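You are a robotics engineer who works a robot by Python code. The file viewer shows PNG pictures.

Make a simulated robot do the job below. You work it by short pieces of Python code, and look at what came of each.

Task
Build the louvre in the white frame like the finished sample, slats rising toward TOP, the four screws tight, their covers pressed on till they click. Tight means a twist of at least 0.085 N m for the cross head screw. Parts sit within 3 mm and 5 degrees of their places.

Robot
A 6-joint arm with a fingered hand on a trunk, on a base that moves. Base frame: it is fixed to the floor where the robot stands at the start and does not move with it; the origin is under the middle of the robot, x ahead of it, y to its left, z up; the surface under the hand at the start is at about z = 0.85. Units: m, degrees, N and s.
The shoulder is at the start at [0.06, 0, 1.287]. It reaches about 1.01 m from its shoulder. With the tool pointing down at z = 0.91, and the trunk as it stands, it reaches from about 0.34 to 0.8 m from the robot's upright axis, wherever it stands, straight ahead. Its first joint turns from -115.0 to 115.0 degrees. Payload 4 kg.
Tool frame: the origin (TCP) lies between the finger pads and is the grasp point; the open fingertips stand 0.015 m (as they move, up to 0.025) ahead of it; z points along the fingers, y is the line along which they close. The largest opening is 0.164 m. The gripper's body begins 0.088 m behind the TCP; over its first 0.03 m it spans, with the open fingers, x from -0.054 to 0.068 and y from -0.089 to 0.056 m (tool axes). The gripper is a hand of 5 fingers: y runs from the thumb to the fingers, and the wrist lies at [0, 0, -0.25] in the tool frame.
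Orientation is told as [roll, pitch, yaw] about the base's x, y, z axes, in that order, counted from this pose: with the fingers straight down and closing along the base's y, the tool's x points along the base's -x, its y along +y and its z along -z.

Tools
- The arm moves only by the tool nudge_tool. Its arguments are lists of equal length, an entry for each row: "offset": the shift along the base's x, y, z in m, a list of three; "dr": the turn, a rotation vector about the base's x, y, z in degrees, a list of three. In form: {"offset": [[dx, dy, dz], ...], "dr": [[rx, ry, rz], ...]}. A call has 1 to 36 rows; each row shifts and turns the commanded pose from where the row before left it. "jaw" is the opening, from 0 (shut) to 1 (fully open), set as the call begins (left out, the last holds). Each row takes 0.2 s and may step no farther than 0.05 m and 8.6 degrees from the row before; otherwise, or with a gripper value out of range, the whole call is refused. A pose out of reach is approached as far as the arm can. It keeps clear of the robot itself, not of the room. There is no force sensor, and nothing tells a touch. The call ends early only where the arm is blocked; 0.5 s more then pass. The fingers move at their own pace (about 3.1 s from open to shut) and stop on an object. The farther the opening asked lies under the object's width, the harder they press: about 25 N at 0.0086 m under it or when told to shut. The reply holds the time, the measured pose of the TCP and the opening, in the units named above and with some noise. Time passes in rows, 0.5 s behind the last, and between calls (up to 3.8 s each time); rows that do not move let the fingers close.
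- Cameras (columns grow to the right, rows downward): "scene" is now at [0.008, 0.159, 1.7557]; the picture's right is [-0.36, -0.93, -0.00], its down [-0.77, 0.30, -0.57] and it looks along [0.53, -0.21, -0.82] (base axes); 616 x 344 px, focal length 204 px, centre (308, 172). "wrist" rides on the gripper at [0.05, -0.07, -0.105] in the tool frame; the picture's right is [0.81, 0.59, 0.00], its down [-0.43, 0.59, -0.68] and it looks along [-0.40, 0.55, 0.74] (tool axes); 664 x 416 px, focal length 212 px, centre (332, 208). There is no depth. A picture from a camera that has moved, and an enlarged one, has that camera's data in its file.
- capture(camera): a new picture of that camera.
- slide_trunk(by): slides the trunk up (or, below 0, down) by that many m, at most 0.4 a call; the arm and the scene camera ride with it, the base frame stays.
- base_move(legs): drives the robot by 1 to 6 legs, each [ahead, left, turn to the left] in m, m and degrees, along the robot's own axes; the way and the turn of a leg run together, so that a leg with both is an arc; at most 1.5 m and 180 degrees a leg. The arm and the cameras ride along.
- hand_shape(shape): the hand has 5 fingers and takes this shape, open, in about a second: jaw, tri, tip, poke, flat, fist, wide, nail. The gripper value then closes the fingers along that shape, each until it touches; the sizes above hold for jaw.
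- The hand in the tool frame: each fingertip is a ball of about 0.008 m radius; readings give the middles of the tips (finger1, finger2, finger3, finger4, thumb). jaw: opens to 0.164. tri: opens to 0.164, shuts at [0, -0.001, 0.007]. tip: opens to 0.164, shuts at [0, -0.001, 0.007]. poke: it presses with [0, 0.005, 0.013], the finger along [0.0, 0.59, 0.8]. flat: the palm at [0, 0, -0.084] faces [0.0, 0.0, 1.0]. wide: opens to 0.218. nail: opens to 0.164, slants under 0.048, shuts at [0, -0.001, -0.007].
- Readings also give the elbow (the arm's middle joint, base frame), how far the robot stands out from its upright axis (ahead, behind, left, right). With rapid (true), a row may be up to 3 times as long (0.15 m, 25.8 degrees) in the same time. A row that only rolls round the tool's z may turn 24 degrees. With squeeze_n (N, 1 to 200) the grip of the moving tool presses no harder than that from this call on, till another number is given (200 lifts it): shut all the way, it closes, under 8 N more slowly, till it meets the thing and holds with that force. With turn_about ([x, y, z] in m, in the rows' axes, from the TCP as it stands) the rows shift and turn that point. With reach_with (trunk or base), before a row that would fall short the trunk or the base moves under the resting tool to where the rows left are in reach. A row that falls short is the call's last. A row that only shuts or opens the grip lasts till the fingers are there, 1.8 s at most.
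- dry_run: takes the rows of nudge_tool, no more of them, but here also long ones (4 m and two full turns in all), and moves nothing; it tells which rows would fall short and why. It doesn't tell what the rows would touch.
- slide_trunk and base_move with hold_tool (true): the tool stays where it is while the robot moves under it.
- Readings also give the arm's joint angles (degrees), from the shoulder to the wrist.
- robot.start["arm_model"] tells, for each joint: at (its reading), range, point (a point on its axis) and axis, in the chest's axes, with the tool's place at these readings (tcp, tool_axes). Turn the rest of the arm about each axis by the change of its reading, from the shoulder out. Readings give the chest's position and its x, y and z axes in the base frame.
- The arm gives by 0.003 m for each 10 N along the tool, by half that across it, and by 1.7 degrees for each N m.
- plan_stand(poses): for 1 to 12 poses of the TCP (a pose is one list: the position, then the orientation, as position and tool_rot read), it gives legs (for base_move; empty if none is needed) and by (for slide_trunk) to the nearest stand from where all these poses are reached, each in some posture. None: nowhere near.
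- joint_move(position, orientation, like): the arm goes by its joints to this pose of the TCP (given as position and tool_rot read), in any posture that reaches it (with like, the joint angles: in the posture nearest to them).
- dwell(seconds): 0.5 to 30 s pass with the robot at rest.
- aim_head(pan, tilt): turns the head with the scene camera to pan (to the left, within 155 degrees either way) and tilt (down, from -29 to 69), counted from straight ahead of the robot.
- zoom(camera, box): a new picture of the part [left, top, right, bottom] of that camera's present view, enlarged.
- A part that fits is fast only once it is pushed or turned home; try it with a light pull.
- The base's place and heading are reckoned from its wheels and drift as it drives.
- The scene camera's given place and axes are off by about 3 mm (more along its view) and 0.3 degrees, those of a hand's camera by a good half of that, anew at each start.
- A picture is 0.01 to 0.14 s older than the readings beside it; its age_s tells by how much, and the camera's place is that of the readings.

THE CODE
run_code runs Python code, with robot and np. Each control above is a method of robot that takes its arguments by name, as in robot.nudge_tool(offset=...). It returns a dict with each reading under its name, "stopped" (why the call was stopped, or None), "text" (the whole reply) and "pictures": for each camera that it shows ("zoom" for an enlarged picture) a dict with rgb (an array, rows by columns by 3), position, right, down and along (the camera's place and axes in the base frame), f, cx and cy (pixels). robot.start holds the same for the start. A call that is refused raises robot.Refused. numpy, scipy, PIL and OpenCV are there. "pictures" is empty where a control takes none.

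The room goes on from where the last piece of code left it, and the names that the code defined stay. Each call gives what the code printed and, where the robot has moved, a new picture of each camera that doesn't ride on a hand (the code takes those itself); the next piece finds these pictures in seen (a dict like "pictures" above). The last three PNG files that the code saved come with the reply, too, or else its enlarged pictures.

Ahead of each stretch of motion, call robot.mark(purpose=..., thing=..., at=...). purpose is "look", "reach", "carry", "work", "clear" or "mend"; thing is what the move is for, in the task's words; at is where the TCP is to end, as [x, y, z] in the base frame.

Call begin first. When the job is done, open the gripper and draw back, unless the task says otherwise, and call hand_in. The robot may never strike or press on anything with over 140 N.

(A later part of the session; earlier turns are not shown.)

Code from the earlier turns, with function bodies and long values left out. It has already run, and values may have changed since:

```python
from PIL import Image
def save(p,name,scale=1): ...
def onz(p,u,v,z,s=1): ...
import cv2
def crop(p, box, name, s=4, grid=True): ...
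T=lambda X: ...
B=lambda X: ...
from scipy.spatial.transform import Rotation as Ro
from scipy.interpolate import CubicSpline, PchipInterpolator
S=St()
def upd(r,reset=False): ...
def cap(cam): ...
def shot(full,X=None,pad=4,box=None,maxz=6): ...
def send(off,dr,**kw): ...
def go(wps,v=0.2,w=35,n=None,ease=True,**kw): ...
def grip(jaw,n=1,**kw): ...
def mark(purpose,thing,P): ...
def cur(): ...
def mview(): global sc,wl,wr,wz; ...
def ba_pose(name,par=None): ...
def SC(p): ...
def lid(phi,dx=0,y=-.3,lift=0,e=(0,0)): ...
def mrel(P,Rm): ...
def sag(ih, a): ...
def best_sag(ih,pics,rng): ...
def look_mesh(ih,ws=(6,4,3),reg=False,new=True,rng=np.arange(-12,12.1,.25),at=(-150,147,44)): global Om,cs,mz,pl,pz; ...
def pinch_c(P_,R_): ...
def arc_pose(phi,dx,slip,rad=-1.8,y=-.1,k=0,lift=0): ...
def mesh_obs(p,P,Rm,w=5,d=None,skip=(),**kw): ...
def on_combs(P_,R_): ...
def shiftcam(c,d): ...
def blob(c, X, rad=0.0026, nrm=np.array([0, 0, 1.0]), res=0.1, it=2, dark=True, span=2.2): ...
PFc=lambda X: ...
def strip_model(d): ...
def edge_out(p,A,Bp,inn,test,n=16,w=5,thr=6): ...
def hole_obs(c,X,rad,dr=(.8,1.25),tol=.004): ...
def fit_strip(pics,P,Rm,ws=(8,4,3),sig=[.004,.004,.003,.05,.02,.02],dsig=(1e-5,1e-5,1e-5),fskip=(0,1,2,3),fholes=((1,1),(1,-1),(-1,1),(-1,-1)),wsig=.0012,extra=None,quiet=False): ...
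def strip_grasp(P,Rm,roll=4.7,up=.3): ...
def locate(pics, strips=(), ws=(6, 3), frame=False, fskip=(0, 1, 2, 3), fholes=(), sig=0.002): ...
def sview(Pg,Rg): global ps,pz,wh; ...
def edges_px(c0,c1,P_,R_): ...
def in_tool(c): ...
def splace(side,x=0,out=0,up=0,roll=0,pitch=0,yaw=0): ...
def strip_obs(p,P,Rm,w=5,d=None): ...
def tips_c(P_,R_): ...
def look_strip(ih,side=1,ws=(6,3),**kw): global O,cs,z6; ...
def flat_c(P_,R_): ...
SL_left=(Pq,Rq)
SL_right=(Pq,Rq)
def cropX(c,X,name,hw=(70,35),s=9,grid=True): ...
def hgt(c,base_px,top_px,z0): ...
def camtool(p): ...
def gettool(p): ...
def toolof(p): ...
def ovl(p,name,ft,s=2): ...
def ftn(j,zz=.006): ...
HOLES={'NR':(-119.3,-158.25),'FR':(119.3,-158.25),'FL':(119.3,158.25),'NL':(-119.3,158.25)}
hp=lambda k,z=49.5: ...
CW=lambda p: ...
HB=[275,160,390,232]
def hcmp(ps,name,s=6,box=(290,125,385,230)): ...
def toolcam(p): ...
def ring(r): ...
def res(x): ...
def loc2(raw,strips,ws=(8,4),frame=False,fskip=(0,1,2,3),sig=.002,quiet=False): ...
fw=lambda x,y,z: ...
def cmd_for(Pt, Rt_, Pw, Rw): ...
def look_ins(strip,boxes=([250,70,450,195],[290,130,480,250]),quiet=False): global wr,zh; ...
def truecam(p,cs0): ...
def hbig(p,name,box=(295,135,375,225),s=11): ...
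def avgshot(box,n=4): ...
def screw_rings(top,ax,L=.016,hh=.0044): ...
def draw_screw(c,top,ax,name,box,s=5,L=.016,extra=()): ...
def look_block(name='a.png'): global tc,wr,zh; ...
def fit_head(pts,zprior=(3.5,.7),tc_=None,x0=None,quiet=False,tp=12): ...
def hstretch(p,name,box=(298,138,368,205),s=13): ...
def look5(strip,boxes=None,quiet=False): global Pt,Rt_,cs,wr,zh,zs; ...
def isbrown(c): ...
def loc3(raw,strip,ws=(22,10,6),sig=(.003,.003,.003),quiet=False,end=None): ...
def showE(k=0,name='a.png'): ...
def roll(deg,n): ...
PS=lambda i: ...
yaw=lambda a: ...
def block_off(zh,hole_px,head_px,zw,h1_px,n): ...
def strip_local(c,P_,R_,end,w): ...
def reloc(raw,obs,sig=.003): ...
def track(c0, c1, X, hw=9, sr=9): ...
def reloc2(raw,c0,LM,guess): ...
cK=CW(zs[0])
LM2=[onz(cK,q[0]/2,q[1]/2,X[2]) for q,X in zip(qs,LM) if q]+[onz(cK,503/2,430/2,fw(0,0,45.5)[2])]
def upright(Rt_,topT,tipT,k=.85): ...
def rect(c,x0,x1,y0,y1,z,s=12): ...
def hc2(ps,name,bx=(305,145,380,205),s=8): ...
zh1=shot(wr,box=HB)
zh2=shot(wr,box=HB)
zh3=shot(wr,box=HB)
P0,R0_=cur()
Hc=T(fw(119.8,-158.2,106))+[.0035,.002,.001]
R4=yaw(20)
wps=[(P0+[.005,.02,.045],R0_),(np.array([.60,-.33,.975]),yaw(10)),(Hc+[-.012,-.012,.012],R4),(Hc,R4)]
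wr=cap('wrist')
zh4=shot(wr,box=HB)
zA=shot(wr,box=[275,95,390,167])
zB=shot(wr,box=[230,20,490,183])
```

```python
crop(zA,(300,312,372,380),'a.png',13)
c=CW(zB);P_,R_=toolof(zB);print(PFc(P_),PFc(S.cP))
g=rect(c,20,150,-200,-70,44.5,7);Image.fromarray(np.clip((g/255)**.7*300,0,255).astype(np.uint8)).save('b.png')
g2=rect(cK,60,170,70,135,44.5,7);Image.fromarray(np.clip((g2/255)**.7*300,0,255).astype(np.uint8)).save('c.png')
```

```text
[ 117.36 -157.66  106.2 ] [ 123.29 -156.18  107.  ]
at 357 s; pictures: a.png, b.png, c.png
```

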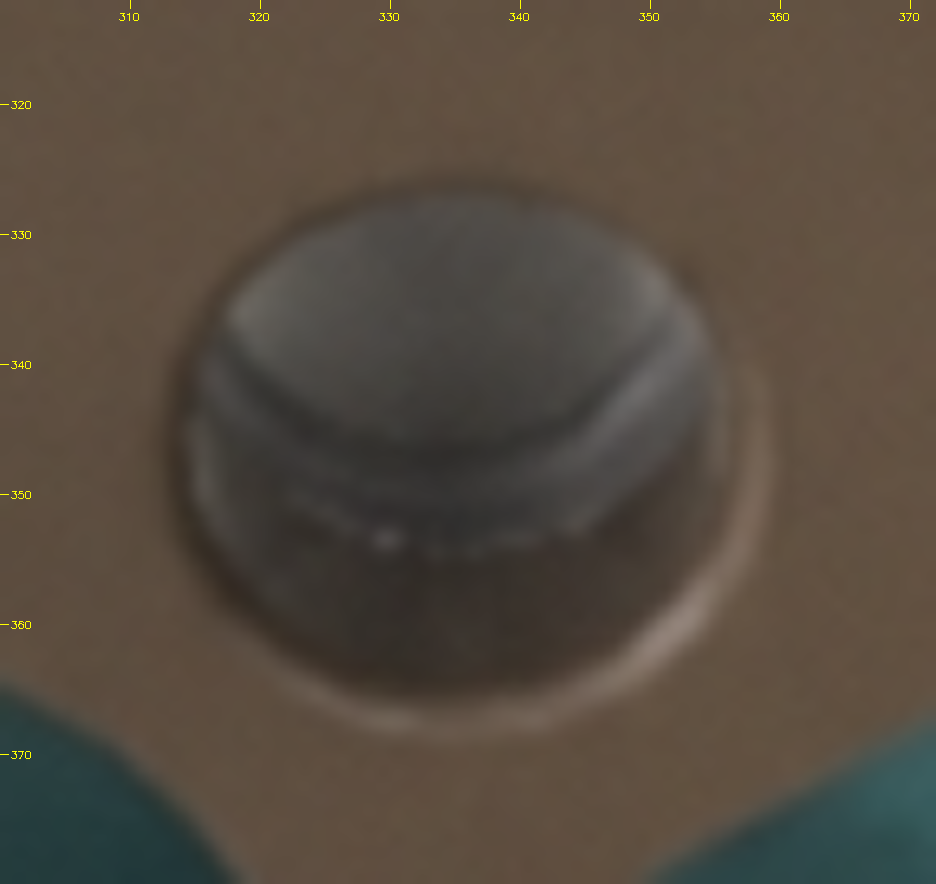

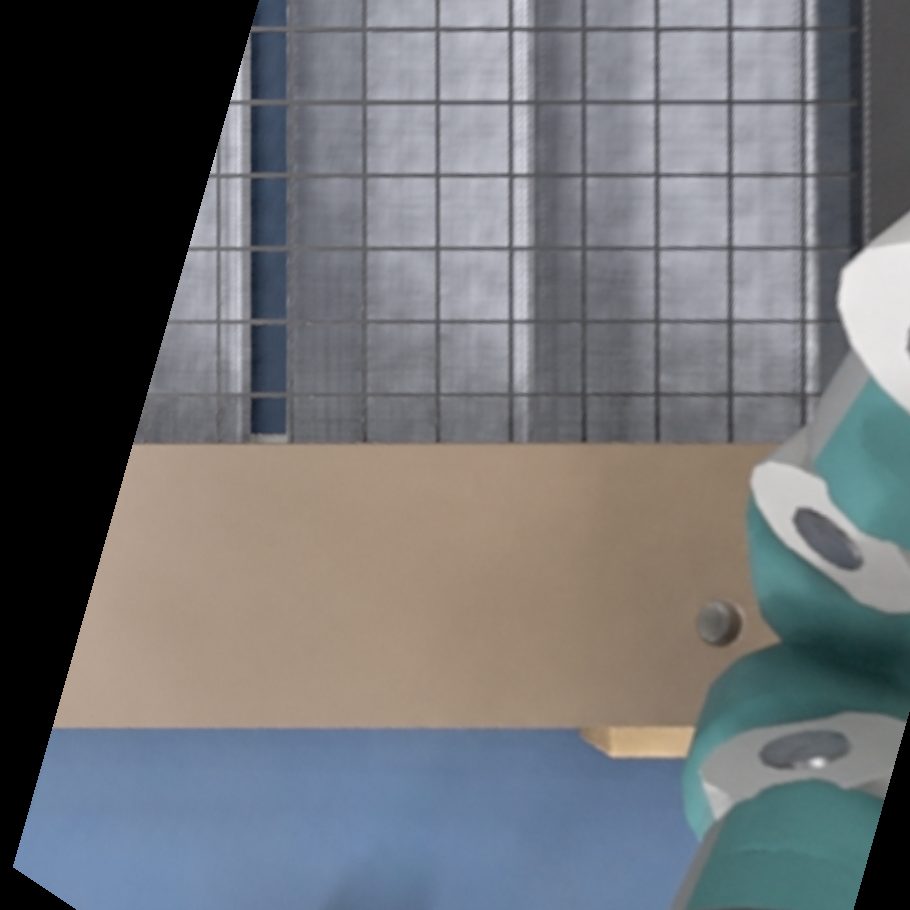

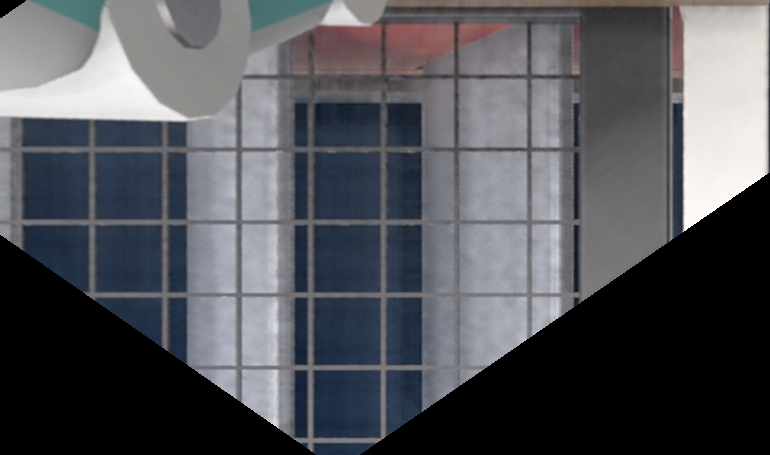

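```python
def st(p,cx,cy,s=14):
    box=(cx-36,cy-30,cx+36,cy+30);crop(p,box,'t.png',s,grid=False);a=np.array(Image.open('t.png')).astype(float);g=a.mean(2);lo,hi=np.percentile(g,1),np.percentile(g,96)
    a=(np.clip((a-lo)/(hi-lo),0,1)**.6*255).astype(np.uint8).copy();x0,y0,x1,y1=box
    for x in range((x0//5+1)*5,x1,5): cv2.line(a,((x-x0)*s,0),((x-x0)*s,8),(255,255,0),1); cv2.putText(a,str(x),((x-x0)*s-12,20),0,0.35,(255,255,0),1)
    for y in range((y0//5+1)*5,y1,5): cv2.line(a,(0,(y-y0)*s),(8,(y-y0)*s),(255,255,0),1); cv2.putText(a,str(y),(10,(y-y0)*s+4),0,0.35,(255,255,0),1)
    return a
def avg(n=4,box=None):
    ps=[shot(wr,box=box or HB) for _ in range(n)];p=dict(ps[0]);p['rgb']=np.mean([q['rgb'] for q in ps],0).round().astype(np.uint8);return p
zh4=avg(6)
A=[st(zh1,337,174),st(zh3,328,167),st(zh4,328,168)]
for a,n in zip(A,'abc'): Image.fromarray(a).save(n+'.png')
```

```text
at 357 s; pictures: a.png, b.png, c.png
```

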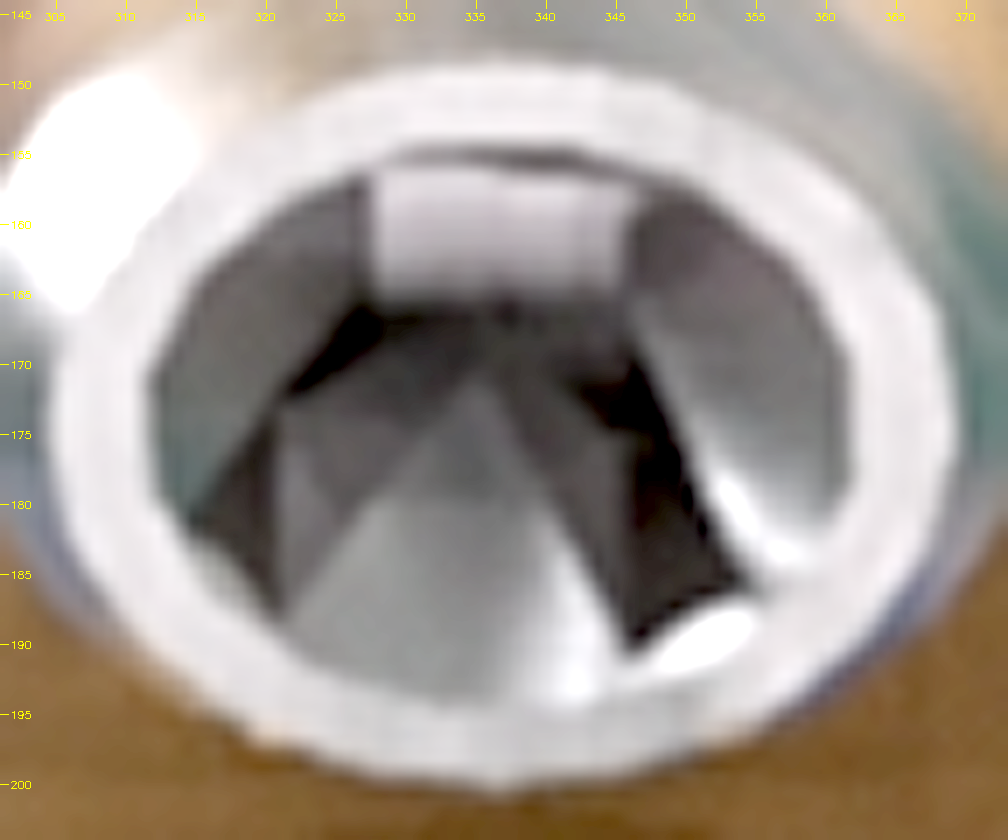

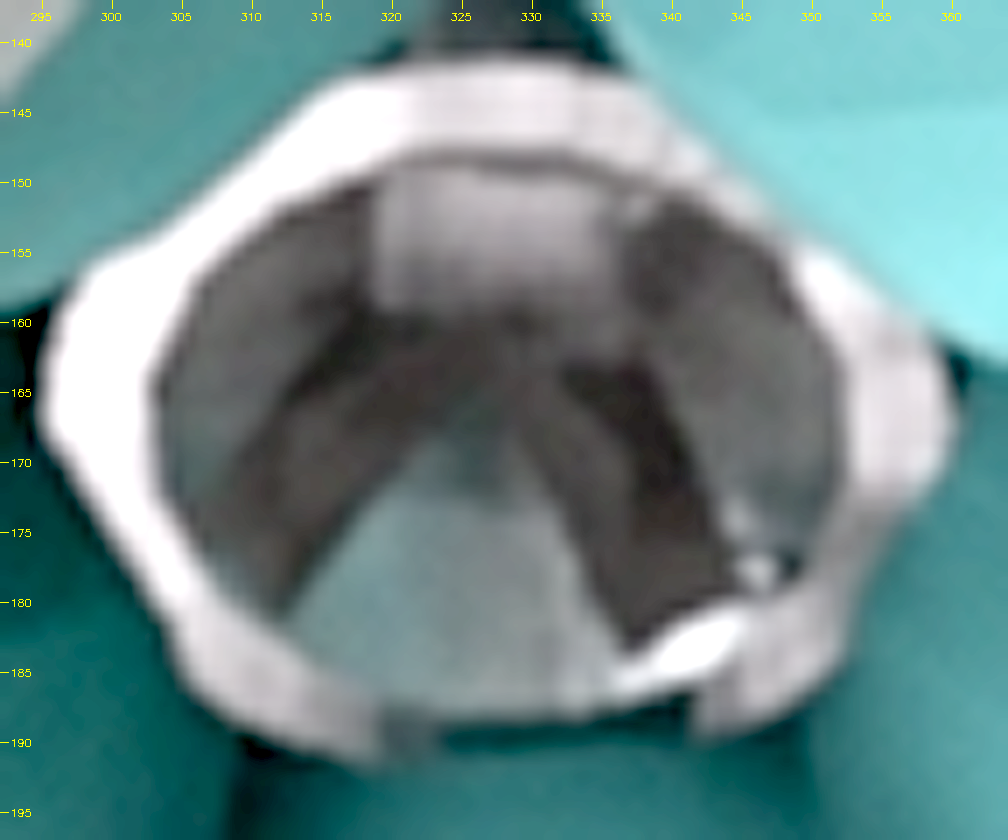

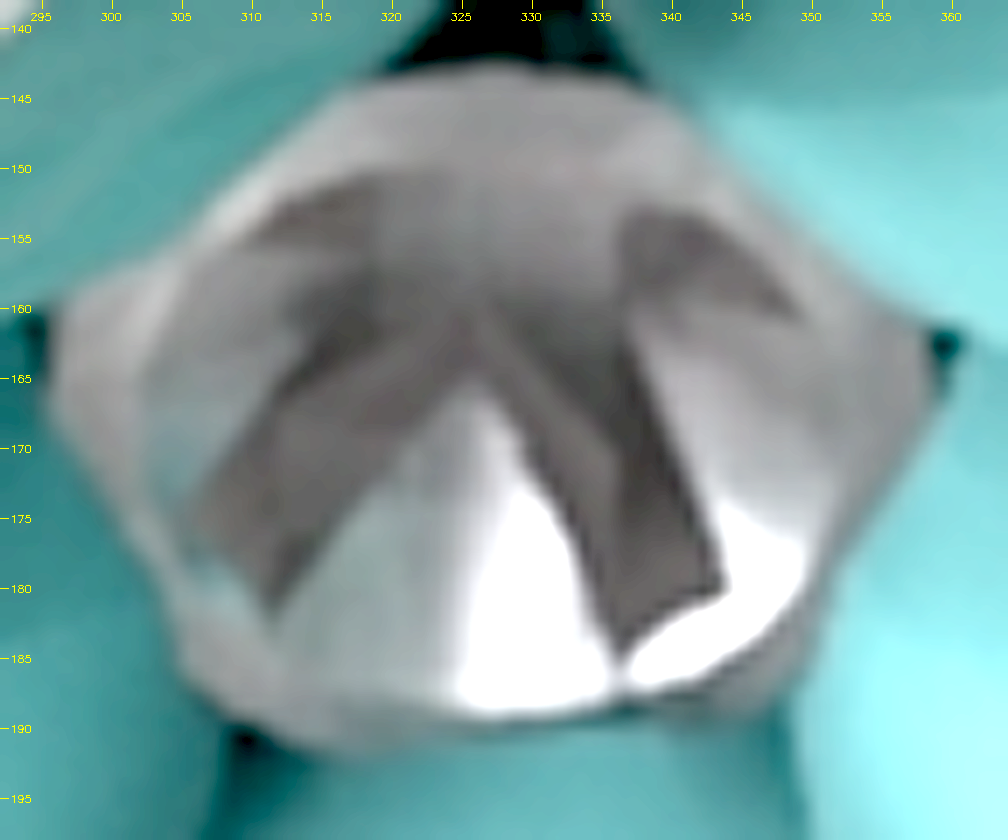

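```python
r=robot.capture(camera='wrist');print({k:v for k,v in r.items() if k not in('pictures','text')})
```

```text
{'stopped': None, 'taken': ''}
at 357 s; pictures: none, as the robot has not moved
```

```python
print([k for k in vars(S)]); 
import re,ast
out=[]
for i in range(6):
    r=robot.dry_run(offset=[[0,0,0]],dr=[[0,0,0]]);
    if i==0: print({k:v for k,v in r.items() if k not in('pictures',)})
    F=np.array(ast.literal_eval(re.search(r'(\[\[.*\]\])',r['text']).group(1)));out.append(F)
F=np.mean(out,0);print(np.std(out,0).max());Ft=(F-S.cP)@S.cR*1000;print(Ft.round(1),Ft.mean(0))
```

```text
['log', 'pics', 'r', 'P', 'R', 'cP', 'cR', 'stand', 'sr', 'FP', 'FRm', 'mr', 'mskip', 'wskip', 'Pt', 'Rt', 'sskip', 'E', 'idz']
{'stopped': None, 'text': 'every row is in reach\nfingertips at the last pose, as now bent (base frame): [[0.701, -0.304, 0.949], [0.712, -0.307, 0.949], [0.714, -0.318, 0.949], [0.703, -0.325, 0.948], [0.693, -0.316, 0.95]]', 'every row is in reach': '', 'fingertips at the last pose, as now bent (base frame)': [[0.701, -0.304, 0.949], [0.712, -0.307, 0.949], [0.714, -0.318, 0.949], [0.703, -0.325, 0.948], [0.693, -0.316, 0.95]]}
1.1102230246251565e-16
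[[  9.7  -7.2   8.2]
 [  4.7   3.    8.2]
 [ -6.5   3.    8.2]
 [-11.3  -9.1   9.2]
 [ -0.6 -17.3   7.2]] [-0.8035 -5.5282  8.235 ]
at 357 s; pictures: scene
```

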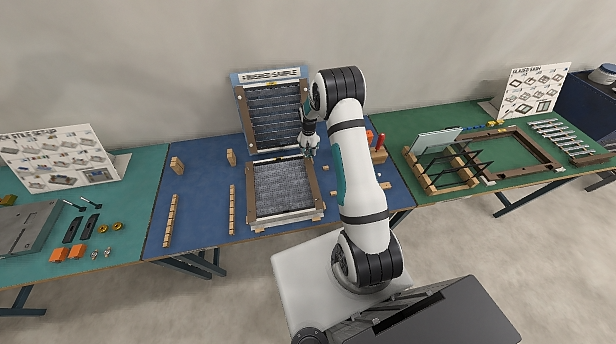

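```python
print({k:v for k,v in S.r.items() if k not in('pictures','text')})
Ft=(F-S.P)@S.R*1000;print(Ft.round(1),Ft.mean(0))
k=[k for k in S.r if 'finger' in k.lower() or 'tip' in k.lower()];print(k)
```

```text
{'stopped': None, 'clock': 357.4, 'position': [0.705, -0.3121, 0.9563], 'tool_rot': [-0.3, 0.1, -79.6], 'gripper_width': 0.0078, 'shape': 'jaw', 'fingertips': [[0.0102, -0.0026, 0.0073], [0.0046, 0.0076, 0.0067], [-0.0059, 0.008, 0.0067], [-0.011, -0.0031, 0.0078], [0.0001, -0.0124, 0.006]], 'joint angles': [8.4, 48.5, 0.0, 91.3, 0.1, 40.4, -18.5], 'elbow': [0.4153, -0.2733, 1.4901], "joints allow a turn about the tool's z of": [190.0, -150.0], 'trunk travel left (down, up)': [-0.815, 0.175], 'robot x, y, heading': [0.0703, -0.2336, 0.5], 'stands out': [0.693, 0.347, 0.32, 0.318], 'chest position': [0.0725, -0.2314, 1.2868], 'chest axes': [[1.0, 0.0056, -0.002], [-0.0056, 1.0, -0.0005], [0.002, 0.0005, 1.0]], 'head pan, tilt': [-21.1, 55.2]}
[[  8.7  -2.4   7.3]
 [  3.7   7.8   7.3]
 [ -7.4   7.8   7.2]
 [-12.3  -4.3   8.3]
 [ -1.7 -12.5   6.4]] [-1.8093 -0.6982  7.3006]
['fingertips']
at 357 s; pictures: none, as the robot has not moved
```

```python
tc=toolcam(zh4);topT=onz(tc,327.3,168.7,.0047);print(topT*1000)
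away=np.array([-.58,.81,0]);tipT=topT+np.array([0,0,.0202])+away*.0004;print(tipT*1000)
cF=dict(CW(zB));sh=S.FRm@np.array([.001,0,-.0006]);cF['position']=cF['position']+sh
cA=truecam(zA,cF)
Xh=onz(cA,335.6,346.5,fw(120,-158,49.5)[2]);TG=tuple(PFc(Xh)[:2]);print('hole',PFc(Xh))
print('insert far rim',PFc(onz(cA,335.3,346.5,fw(120,-158,46.5)[2])),PFc(onz(cA,335.3,354,fw(120,-158,46.5)[2])))
LMF=[fw(x+1,y,44.5) for x in (72.14,82.7,103.4,113.9) for y in (-126.4,-115.9,-105.4,-95)]
P_,R_=toolof(zB);Pt,Rt_=P_+sh,R_;print(PFc(Pt),Rt_[:,2],PFc(Pt+Rt_@tipT))
d=fw(TG[0],TG[1],52.5)-(Pt+Rt_@tipT);print(T(d)*1000)
Pc,Rc=cmd_for(Pt,Rt_,Pt+d,Rt_)
go([(T(S.cP+d*[1,1,.5]),Rc),(Pc,Rc)],n=5)
wr=cap('wrist');zs=[shot(wr,box=[250,60,450,185])];zh5=shot(wr,box=HB)
Pt,Rt_=reloc2(zs[0],cF,LMF,sh);print('tip',PFc(Pt+Rt_@tipT),TG)
hc2([zh4,zh5],'h.png',bx=(290,130,385,225),s=6);save(zs[0],'z.png')
```

```text
[-0.3066 -0.9812  4.7   ]
[-0.5386 -0.6572 24.9   ]
hole [ 120.87 -158.13   49.5 ]
insert far rim [ 122.41 -158.6    46.5 ] [ 123.6  -158.93   46.5 ]
[ 118.36 -157.66  105.6 ] [-0.0037 -0.0006 -1.    ] [ 117.83 -158.42   80.7 ]
[  3.0364   0.2773 -28.2031]
t 358.6 stopped None | TCP(table) [ 0.7496 -0.1926  0.9294] cmd-meas mm [ 4.9  1.5 -0.4] rot err [ 0.01 -0.32  0.15] w 0.0078 q [  8.  52.   0.  90.   0.  39. -18.] chest z 1.2868
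  tracked 16
  TCP frame [ 121.14 -157.81   77.4 ] true-pic [-0.9  0.  -0.6] true-cmd [-5.2 -1.9 -1.4] res [ 0.8 -0.5 -0.3  0.4 -0.   0.2  0.4  0.6 -0.5 -0.1 -0.2 -0.2  0.3  0.2  0.3  0.  -0.7  0.  -0.1 -0.2  0.5 -0.1  0.6 -0.  -0.5  0.   0.1 -0.1 -0.6
 -0.  -0.2 -0.2]
tip [ 120.58 -158.54   52.5 ] (np.float64(120.87), np.float64(-158.13))
at 359 s; pictures: scene, t.png, z.png
```

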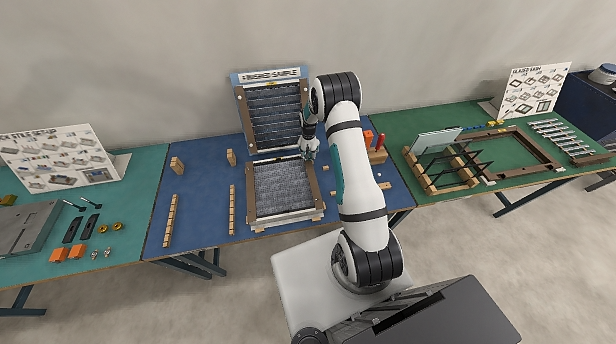

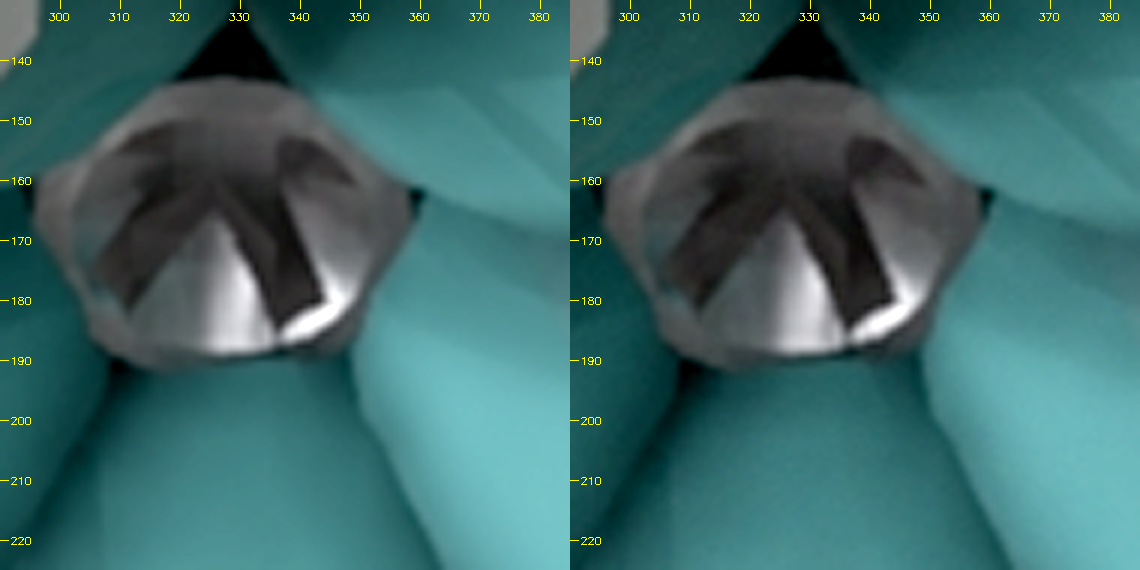

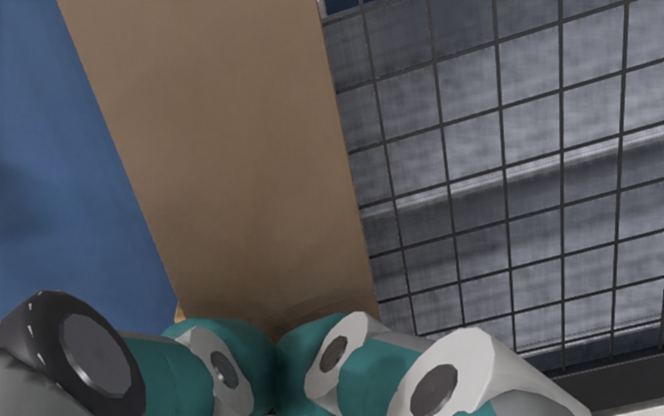

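```python
TG=(120.4,-158.05)
d=fw(TG[0],TG[1],47.2)-(Pt+Rt_@tipT);print(T(d)*1000)
Pc,Rc=cmd_for(Pt,Rt_,Pt+d,Rt_)
go([(T(S.cP+d*[1,1,.3]),Rc),(Pc,Rc)],n=3)
wr=cap('wrist');zs=[shot(wr,box=[250,60,450,185])];zh6=shot(wr,box=HB)
Pt,Rt_=reloc2(zs[0],cF,LMF,sh*[0,0,1]);print('tip',PFc(Pt+Rt_@tipT),TG)
hc2([zh5,zh6],'h.png',bx=(290,130,385,225),s=6)
```

```text
[-0.181   0.49   -5.3016]
t 359.7 stopped None | TCP(table) [ 0.7505 -0.1932  0.9229] cmd-meas mm [3.9 2.6 0.8] rot err [ 0.01 -0.32  0.15] w 0.0078 q [  8.  53.   0.  89.   0.  38. -18.] chest z 1.2868
  tracked 16
  TCP frame [ 121.53 -157.48   71.46] true-pic [-0.4 -0.4 -0.6] true-cmd [-4.6 -2.1 -2. ] res [ 0.1  0.5 -0.5  0.4 -0.4  0.2  0.1 -0.1 -0.5 -0.1 -0.4 -0.1 -0.2  0.  -0.1 -0.3  0.1  0.3  0.3  0.1  0.2 -0.2  0.5 -0.3  0.1  0.4  0.5 -0.3  0.2
 -0.3  0.1 -0.2]
tip [ 120.99 -158.2    46.56] (120.4, -158.05)
at 360 s; pictures: scene, t.png
```

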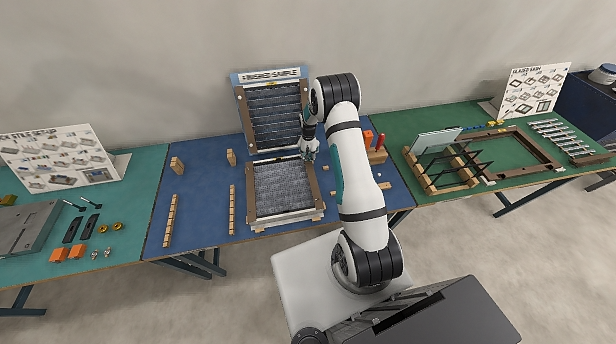

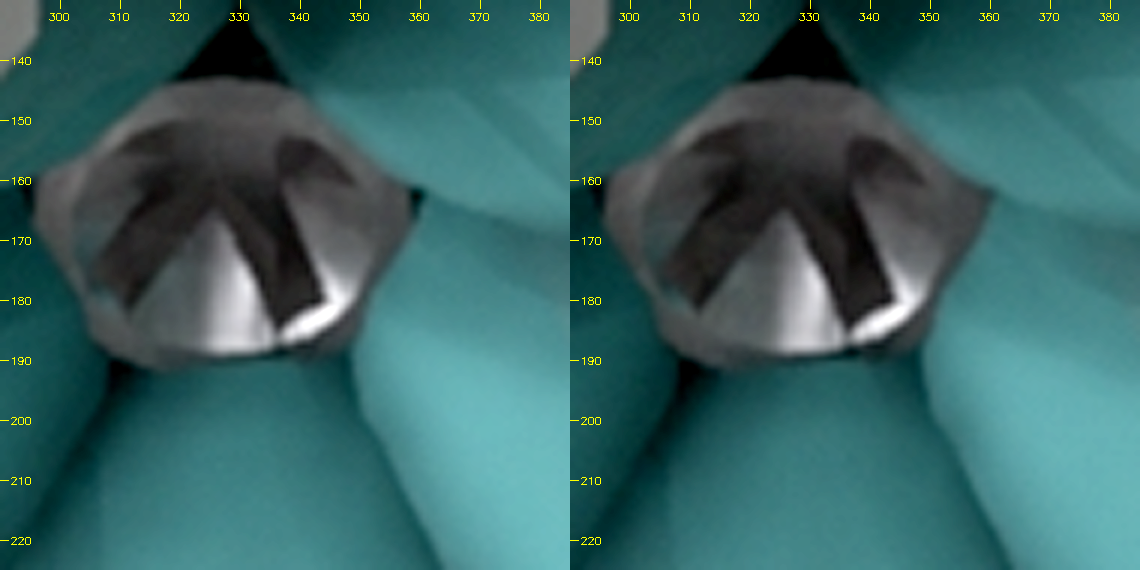

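```python
send(np.array([S.FRm@[-.001,.0001,-.0001],S.FRm@[0,0,-.0009]]),np.zeros((2,3)))
wr=cap('wrist');zs=[shot(wr,box=[250,60,450,185])];zh7=shot(wr,box=HB)
Pt,Rt_=reloc2(zs[0],cF,LMF,sh*[0,0,1]);print('tip',PFc(Pt+Rt_@tipT),TG)
hc2([zh6,zh7],'h.png',bx=(290,130,385,225),s=6)
```

```text
t 360.1 stopped None | TCP(table) [ 0.7501 -0.1935  0.9227] cmd-meas mm [3.2 2.9 0. ] rot err [ 0.01 -0.32  0.15] w 0.0078 q [  8.  53.   0.  89.   0.  38. -18.] chest z 1.2868
  tracked 16
  TCP frame [ 121.17 -157.76   71.2 ] true-pic [-0.5 -0.5 -0.8] true-cmd [-4.  -2.4 -1.3] res [ 0.   0.4 -0.8  0.3 -0.6  0.4  0.   0.4 -0.6  0.1 -0.4 -0.3 -0.2 -0.   0.3 -0.5  0.1  0.3  0.4  0.   0.2 -0.2  0.4 -0.6  0.1  0.3  0.5 -0.1 -0.
 -0.3  0.8 -0.5]
tip [ 120.63 -158.48   46.3 ] (120.4, -158.05)
at 360 s; pictures: scene, t.png
```

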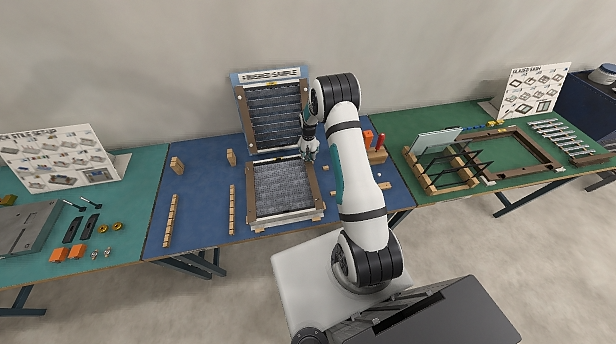

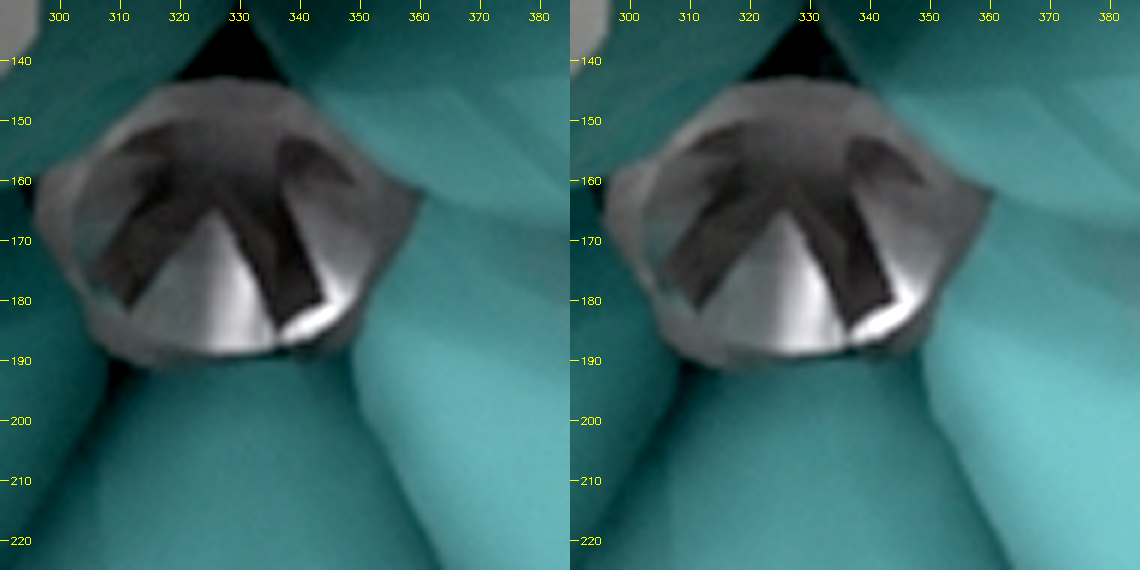

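```python
send(np.array([S.FRm@[-.0003,.0004,-.0005],S.FRm@[0,0,-.0008]]),np.zeros((2,3)))
wr=cap('wrist');zs=[shot(wr,box=[250,60,450,185])];zh8=shot(wr,box=HB)
Pt,Rt_=reloc2(zs[0],cF,LMF,sh*[0,0,1]);print('tip',PFc(Pt+Rt_@tipT),TG)
hc2([zh7,zh8],'h.png',bx=(290,130,385,225),s=6)
```

```text
t 360.8 stopped None | TCP(table) [ 0.7493 -0.1929  0.9215] cmd-meas mm [ 3.7  2.8 -0.1] rot err [ 0.01 -0.32  0.15] w 0.0078 q [  8.  53.   0.  89.   0.  38. -18.] chest z 1.2868
  tracked 16
  TCP frame [ 120.36 -157.42   69.8 ] true-pic [-0.3 -0.7 -0.5] true-cmd [-4.5 -2.5 -1.4] res [-0.1 -0.  -0.4  0.4 -0.   0.2  0.3  0.5 -0.6  0.  -0.1 -0.3  0.   0.1  0.  -0.2 -0.1  0.1  0.3 -0.2  0.4 -0.   0.1 -0.3 -0.3  0.3  0.3 -0.2 -0.
 -0.2  0.2 -0.2]
tip [ 119.84 -158.13   44.9 ] (120.4, -158.05)
at 361 s; pictures: scene, t.png
```

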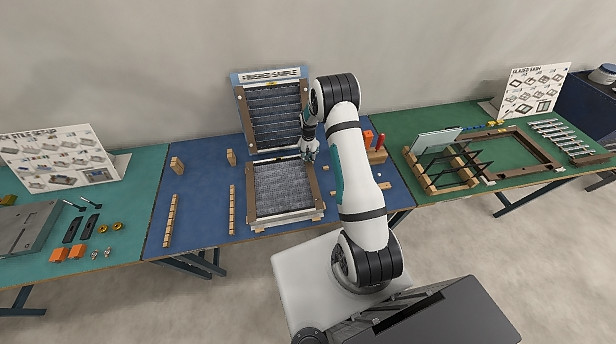

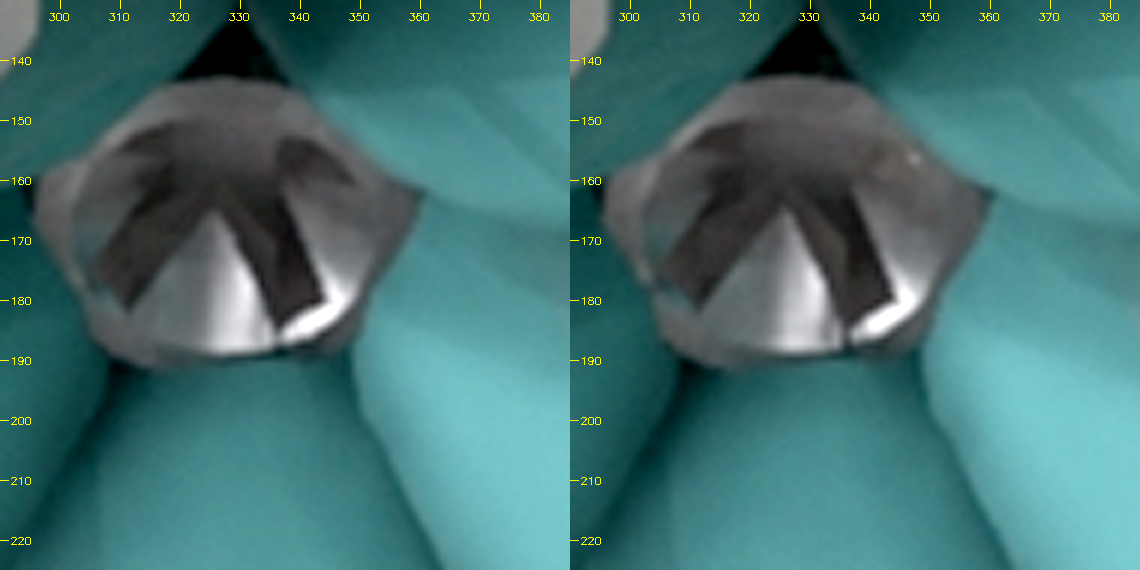

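```python
send(np.array([S.FRm@[.0002,0,-.0016],S.FRm@[0,0,-.0014]]),np.zeros((2,3)))
wr=cap('wrist');zs=[shot(wr,box=[250,60,450,185])];zh9=shot(wr,box=HB)
Pt,Rt_=reloc2(zs[0],cF,LMF,sh*[0,0,1]);print('tip',PFc(Pt+Rt_@tipT),TG)
hc2([zh8,zh9],'h.png',bx=(290,130,385,225),s=6)
```

```text
t 361.4 stopped None | TCP(table) [ 0.749  -0.1918  0.9182] cmd-meas mm [4.3 1.7 0.2] rot err [ 0.01 -0.32  0.15] w 0.0078 q [  8.  53.   0.  89.   0.  38. -18.] chest z 1.2869
  tracked 16
  TCP frame [ 121.1  -157.38   67.33] true-pic [-0.9 -0.3 -0.1] true-cmd [-4.  -2.5 -0.9] res [-0.1 -0.4  0.   0.2 -0.1  0.2  0.5  0.6 -0.2 -0.   0.  -0.5  0.1  0.3  0.3  0.  -0.4 -0.2 -0.2 -0.2 -0.  -0.1  0.3 -0.1 -0.2 -0.2 -0.  -0.2 -0.5
  0.1  0.3  0.2]
tip [ 120.55 -158.13   42.43] (120.4, -158.05)
at 361 s; pictures: scene, t.png
```

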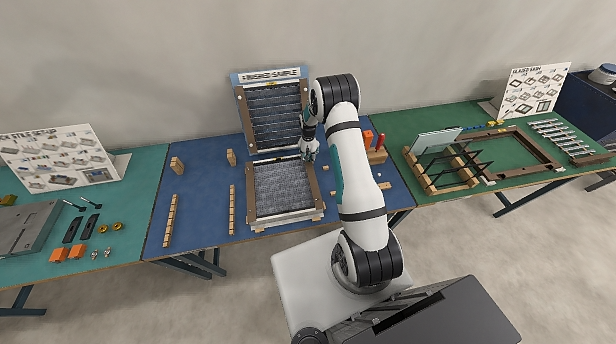

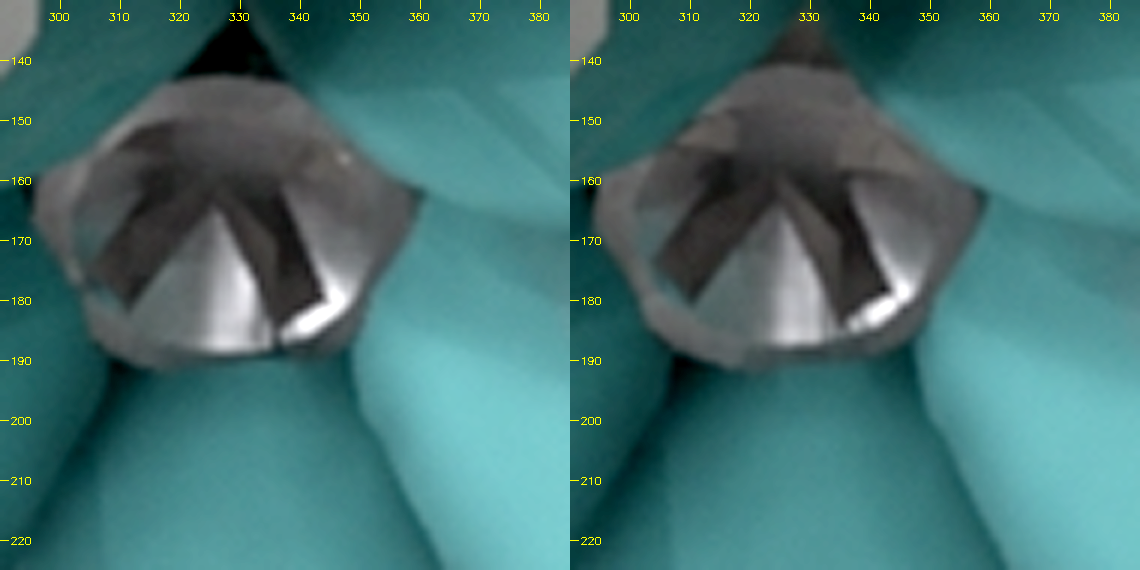

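```python
def roll2(deg,n,oT,dz=0):
    zt=S.cR[:,2];w=np.ones(n);w[0]=.6;w[-1]=.6;w=w/w.sum();th=np.r_[0,np.cumsum(w)]
    o=S.cR@np.array([oT[0],oT[1],0]);P=np.array([o-Ro.from_rotvec(zt*np.radians(deg*t)).apply(o)+zt*dz*t for t in th])
    return send(np.diff(P,axis=0),(w*deg)[:,None]*zt[None])
mark('work','screw',cur()[0])
try: roll2(172,9,[-.0003,-.0008],.0007)
except robot.Refused as e: print('refused',e)
wr=cap('wrist');zh10=shot(wr,box=HB)
hc2([zh9,zh10],'h.png',bx=(290,130,385,225),s=6)
```

```text
t 363.6 stopped None | TCP(table) [ 0.7472 -0.1943  0.9183] cmd-meas mm [ 4.8  2.9 -0.6] rot err [0.26 0.36 0.15] w 0.0078 q [  8.  53.   0.  90.  -0.  37. 154.] chest z 1.2872
at 364 s; pictures: scene, t.png
```

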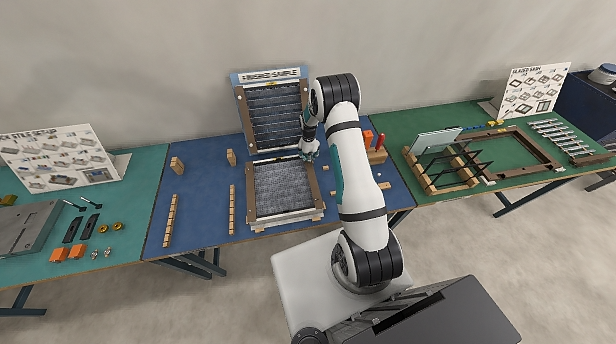

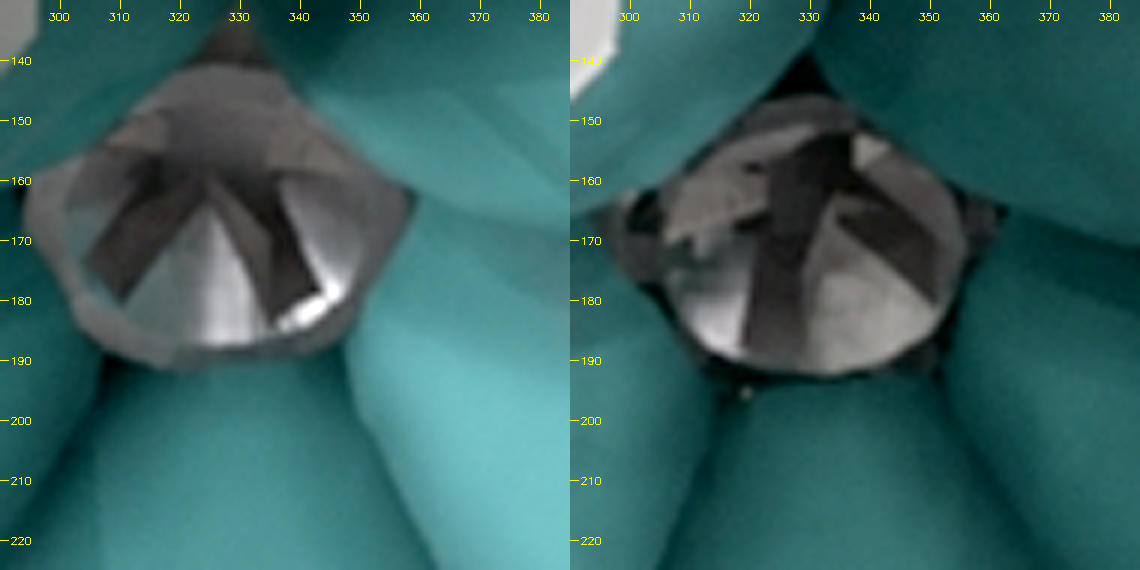

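```python
P0,R0_=cur()
go([(P0+[0,0,.007],R0_)],n=3)
wr=cap('wrist');zh11=shot(wr,box=HB)
hc2([zh10,zh11],'h.png',bx=(290,110,385,225),s=6)
```

```text
t 364.6 stopped None | TCP(table) [ 0.7471 -0.1942  0.924 ] cmd-meas mm [4.9 2.8 0.7] rot err [ 0.39  0.55 -0.05] w 0.0078 q [  8.  52.   0.  91.  -0.  37. 154.] chest z 1.2874
at 366 s; pictures: scene, t.png
```

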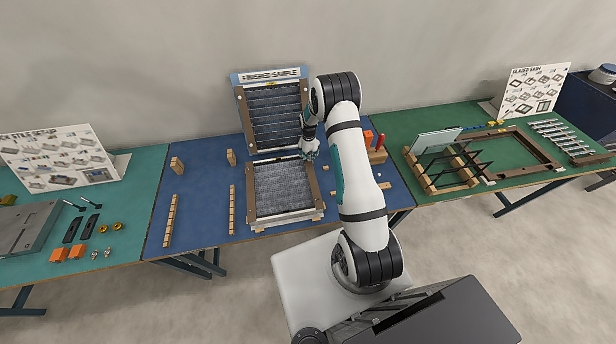

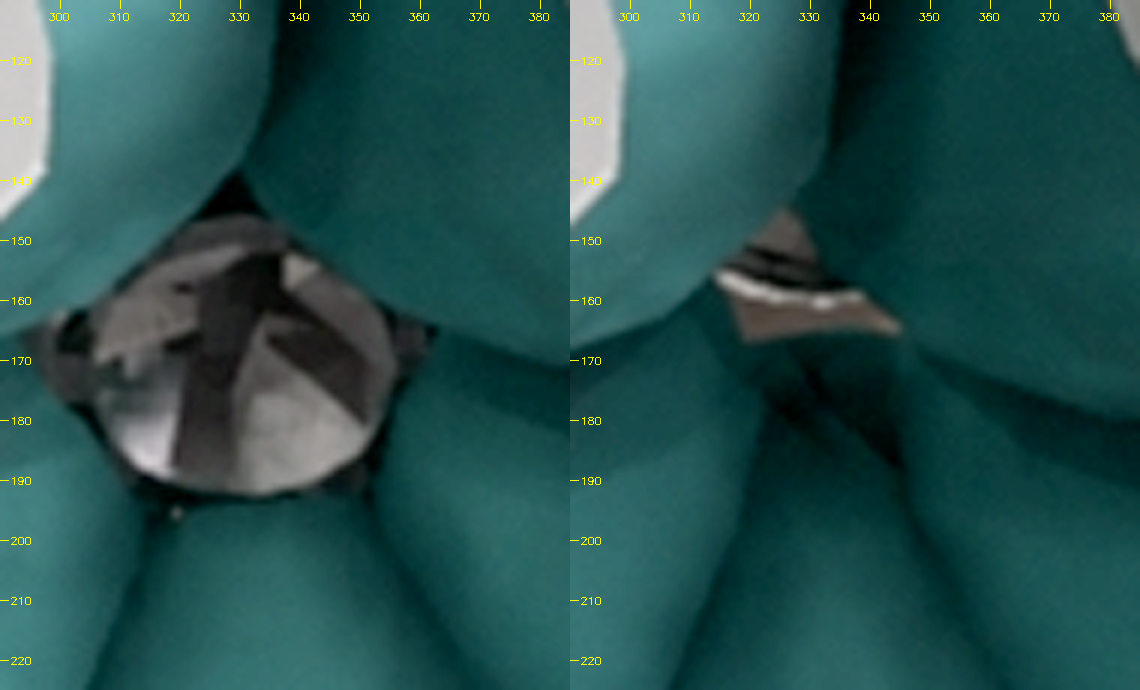

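```python
def travel(Ps,rolldeg,n,**kw):
    # smooth way through table points Ps while rolling about the tool's z only
    P=np.array([T(S.cP)]+[np.array(p,float) for p in Ps]);t=np.r_[0,np.cumsum(np.linalg.norm(np.diff(P,axis=0),axis=1)**.75)];f=PchipInterpolator(t,P)
    w=np.ones(n);w[0]=.5;w[-3:]=[.8,.5,.25];s=np.r_[0,np.cumsum(w)]/w.sum()
    return send(B(np.diff(f(s*t[-1]),axis=0)),(np.diff(s)*rolldeg)[:,None]*S.cR[:,2][None],**kw)
P0,R0_=cur()
mark('clear','screw',P0+[0,0,.025])
go([(P0+[0,0,.025],R0_)],n=3,jaw=.14)
wr=cap('wrist');z=shot(wr,box=[275,110,390,182]);save(z,'z.png')
Hn=T(fw(-121.8,-143.1,105))+[.003,.002,.0015]
mark('mend','screw',Hn)
travel([Hn*.5+P0*.5+[0,0,.03],Hn],-165,10)
print(cur()[1],yaw(13))
wr=cap('wrist');z=shot(wr,box=[230,60,490,223]);save(z,'z2.png')
```

```text
t 367.2 stopped None | TCP(table) [ 0.7466 -0.1936  0.9475] cmd-meas mm [5.4 2.3 2.2] rot err [ 0.35  0.41 -0.15] w 0.0229 q [  8.  49.   0.  91.  -0.  39. 154.] chest z 1.2873
Traceback (most recent call last):
  File "code301", line 12, in <module>
    travel([Hn*.5+P0*.5+[0,0,.03],Hn],-165,10)
    ~~~~~~^^^^^^^^^^^^^^^^^^^^^^^^^^^^^^^^^^^^
  File "code301", line 5, in travel
    return send(B(np.diff(f(s*t[-1]),axis=0)),(np.diff(s)*rolldeg)[:,None]*S.cR[:,2][None],**kw)
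  File "code17", line 26, in send
    r=robot.nudge_tool(offset=o.tolist(),dr=d.tolist(),**kw); kw={}
Refused: row 1 steps farther than a row can; nothing moved
at 367 s; pictures: scene, z.png
```

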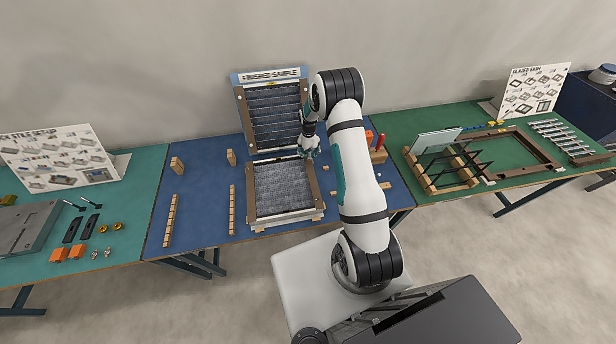

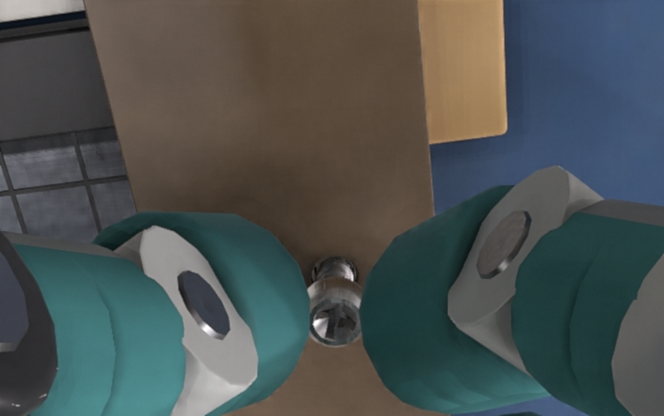

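```python
P0,R0_=cur()
wps=[(P0*.67+Hn*.33+[0,0,.012],yaw(-97)),(P0*.33+Hn*.67+[0,0,.012],yaw(-42)),(Hn,yaw(13))]
go(wps,w=44,v=.2)
r=robot.hand_shape(shape='nail');upd(r);print(r['fingertips'],r['gripper_width'])
wr=cap('wrist');save(wr,'w.png');sc=cap('scene');z=shot(sc,X=S.P+np.array([[.13,.13,.1],[-.13,-.13,-.05],[.13,-.13,.1],[-.13,.13,-.05]]));save(z,'z.png')
```

```text
t 372.3 stopped None | TCP(table) [ 0.5051 -0.1773  0.9557] cmd-meas mm [4.4 2.2 1. ] rot err [-0.17 -0.14 -0.25] w 0.0228 q [  5.  27.   0. 137.   1.  16. -10.] chest z 1.2877
[[0.1046, -0.034, -0.003], [0.0507, 0.071, 0.0067], [-0.0519, 0.0721, 0.0084], [-0.1105, -0.035, -0.0078], [-0.0005, -0.0887, 0.006]] 0.1563
at 373 s; pictures: scene, w.png, z.png
```

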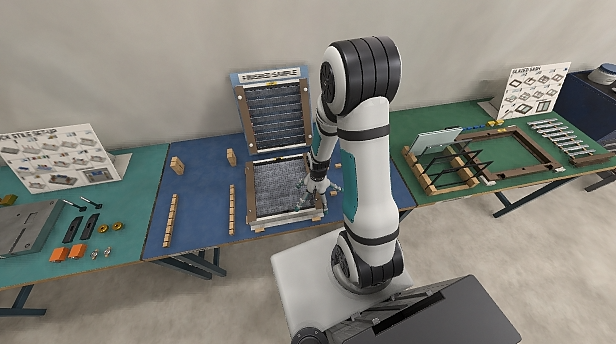

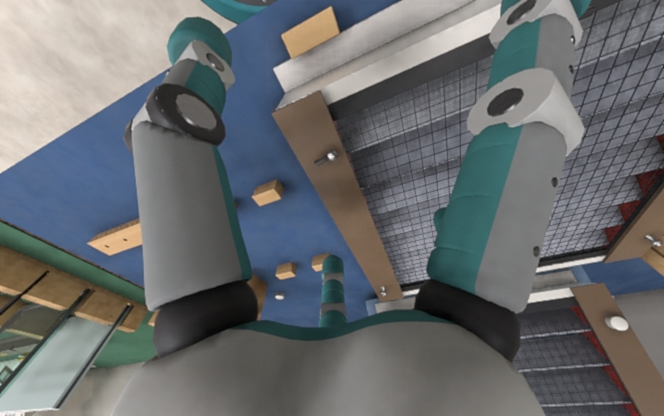

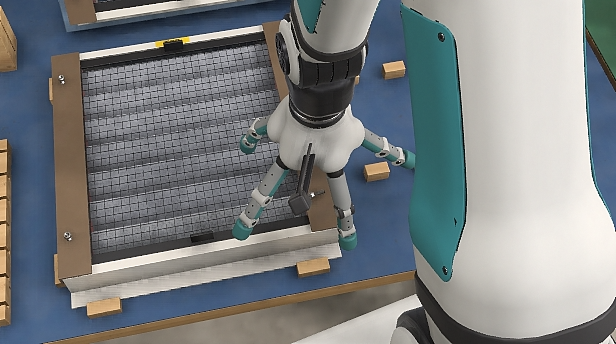

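```python
zL=shot(wr,box=[272,125,383,194]);zM=shot(wr,box=[260,60,520,223])
crop(zL,(230,120,430,280),'a.png',5)
grip(.116,9,squeeze_n=5);print(S.r['fingertips'],S.r['gripper_width'])
wr=cap('wrist');save(wr,'w.png');z=shot(wr,box=[255,115,425,222]);Image.fromarray(cv2.resize(z['rgb'],None,fx=2,fy=2,interpolation=cv2.INTER_CUBIC)).save('z.png')
```

```text
t 377.8 stopped None | TCP(table) [ 0.5046 -0.177   0.956 ] cmd-meas mm [4.9 1.9 0.7] rot err [-0.17 -0.14 -0.15] w 0.019 q [  5.  27.   0. 138.   1.  16. -10.] chest z 1.2877
[[0.1119, -0.036, -0.009], [0.0102, 0.0147, -0.0069], [-0.0104, 0.014, -0.0065], [-0.1112, -0.037, -0.0092], [-0.0004, -0.018, -0.0074]] 0.019
at 378 s; pictures: scene, a.png, w.png, z.png
```

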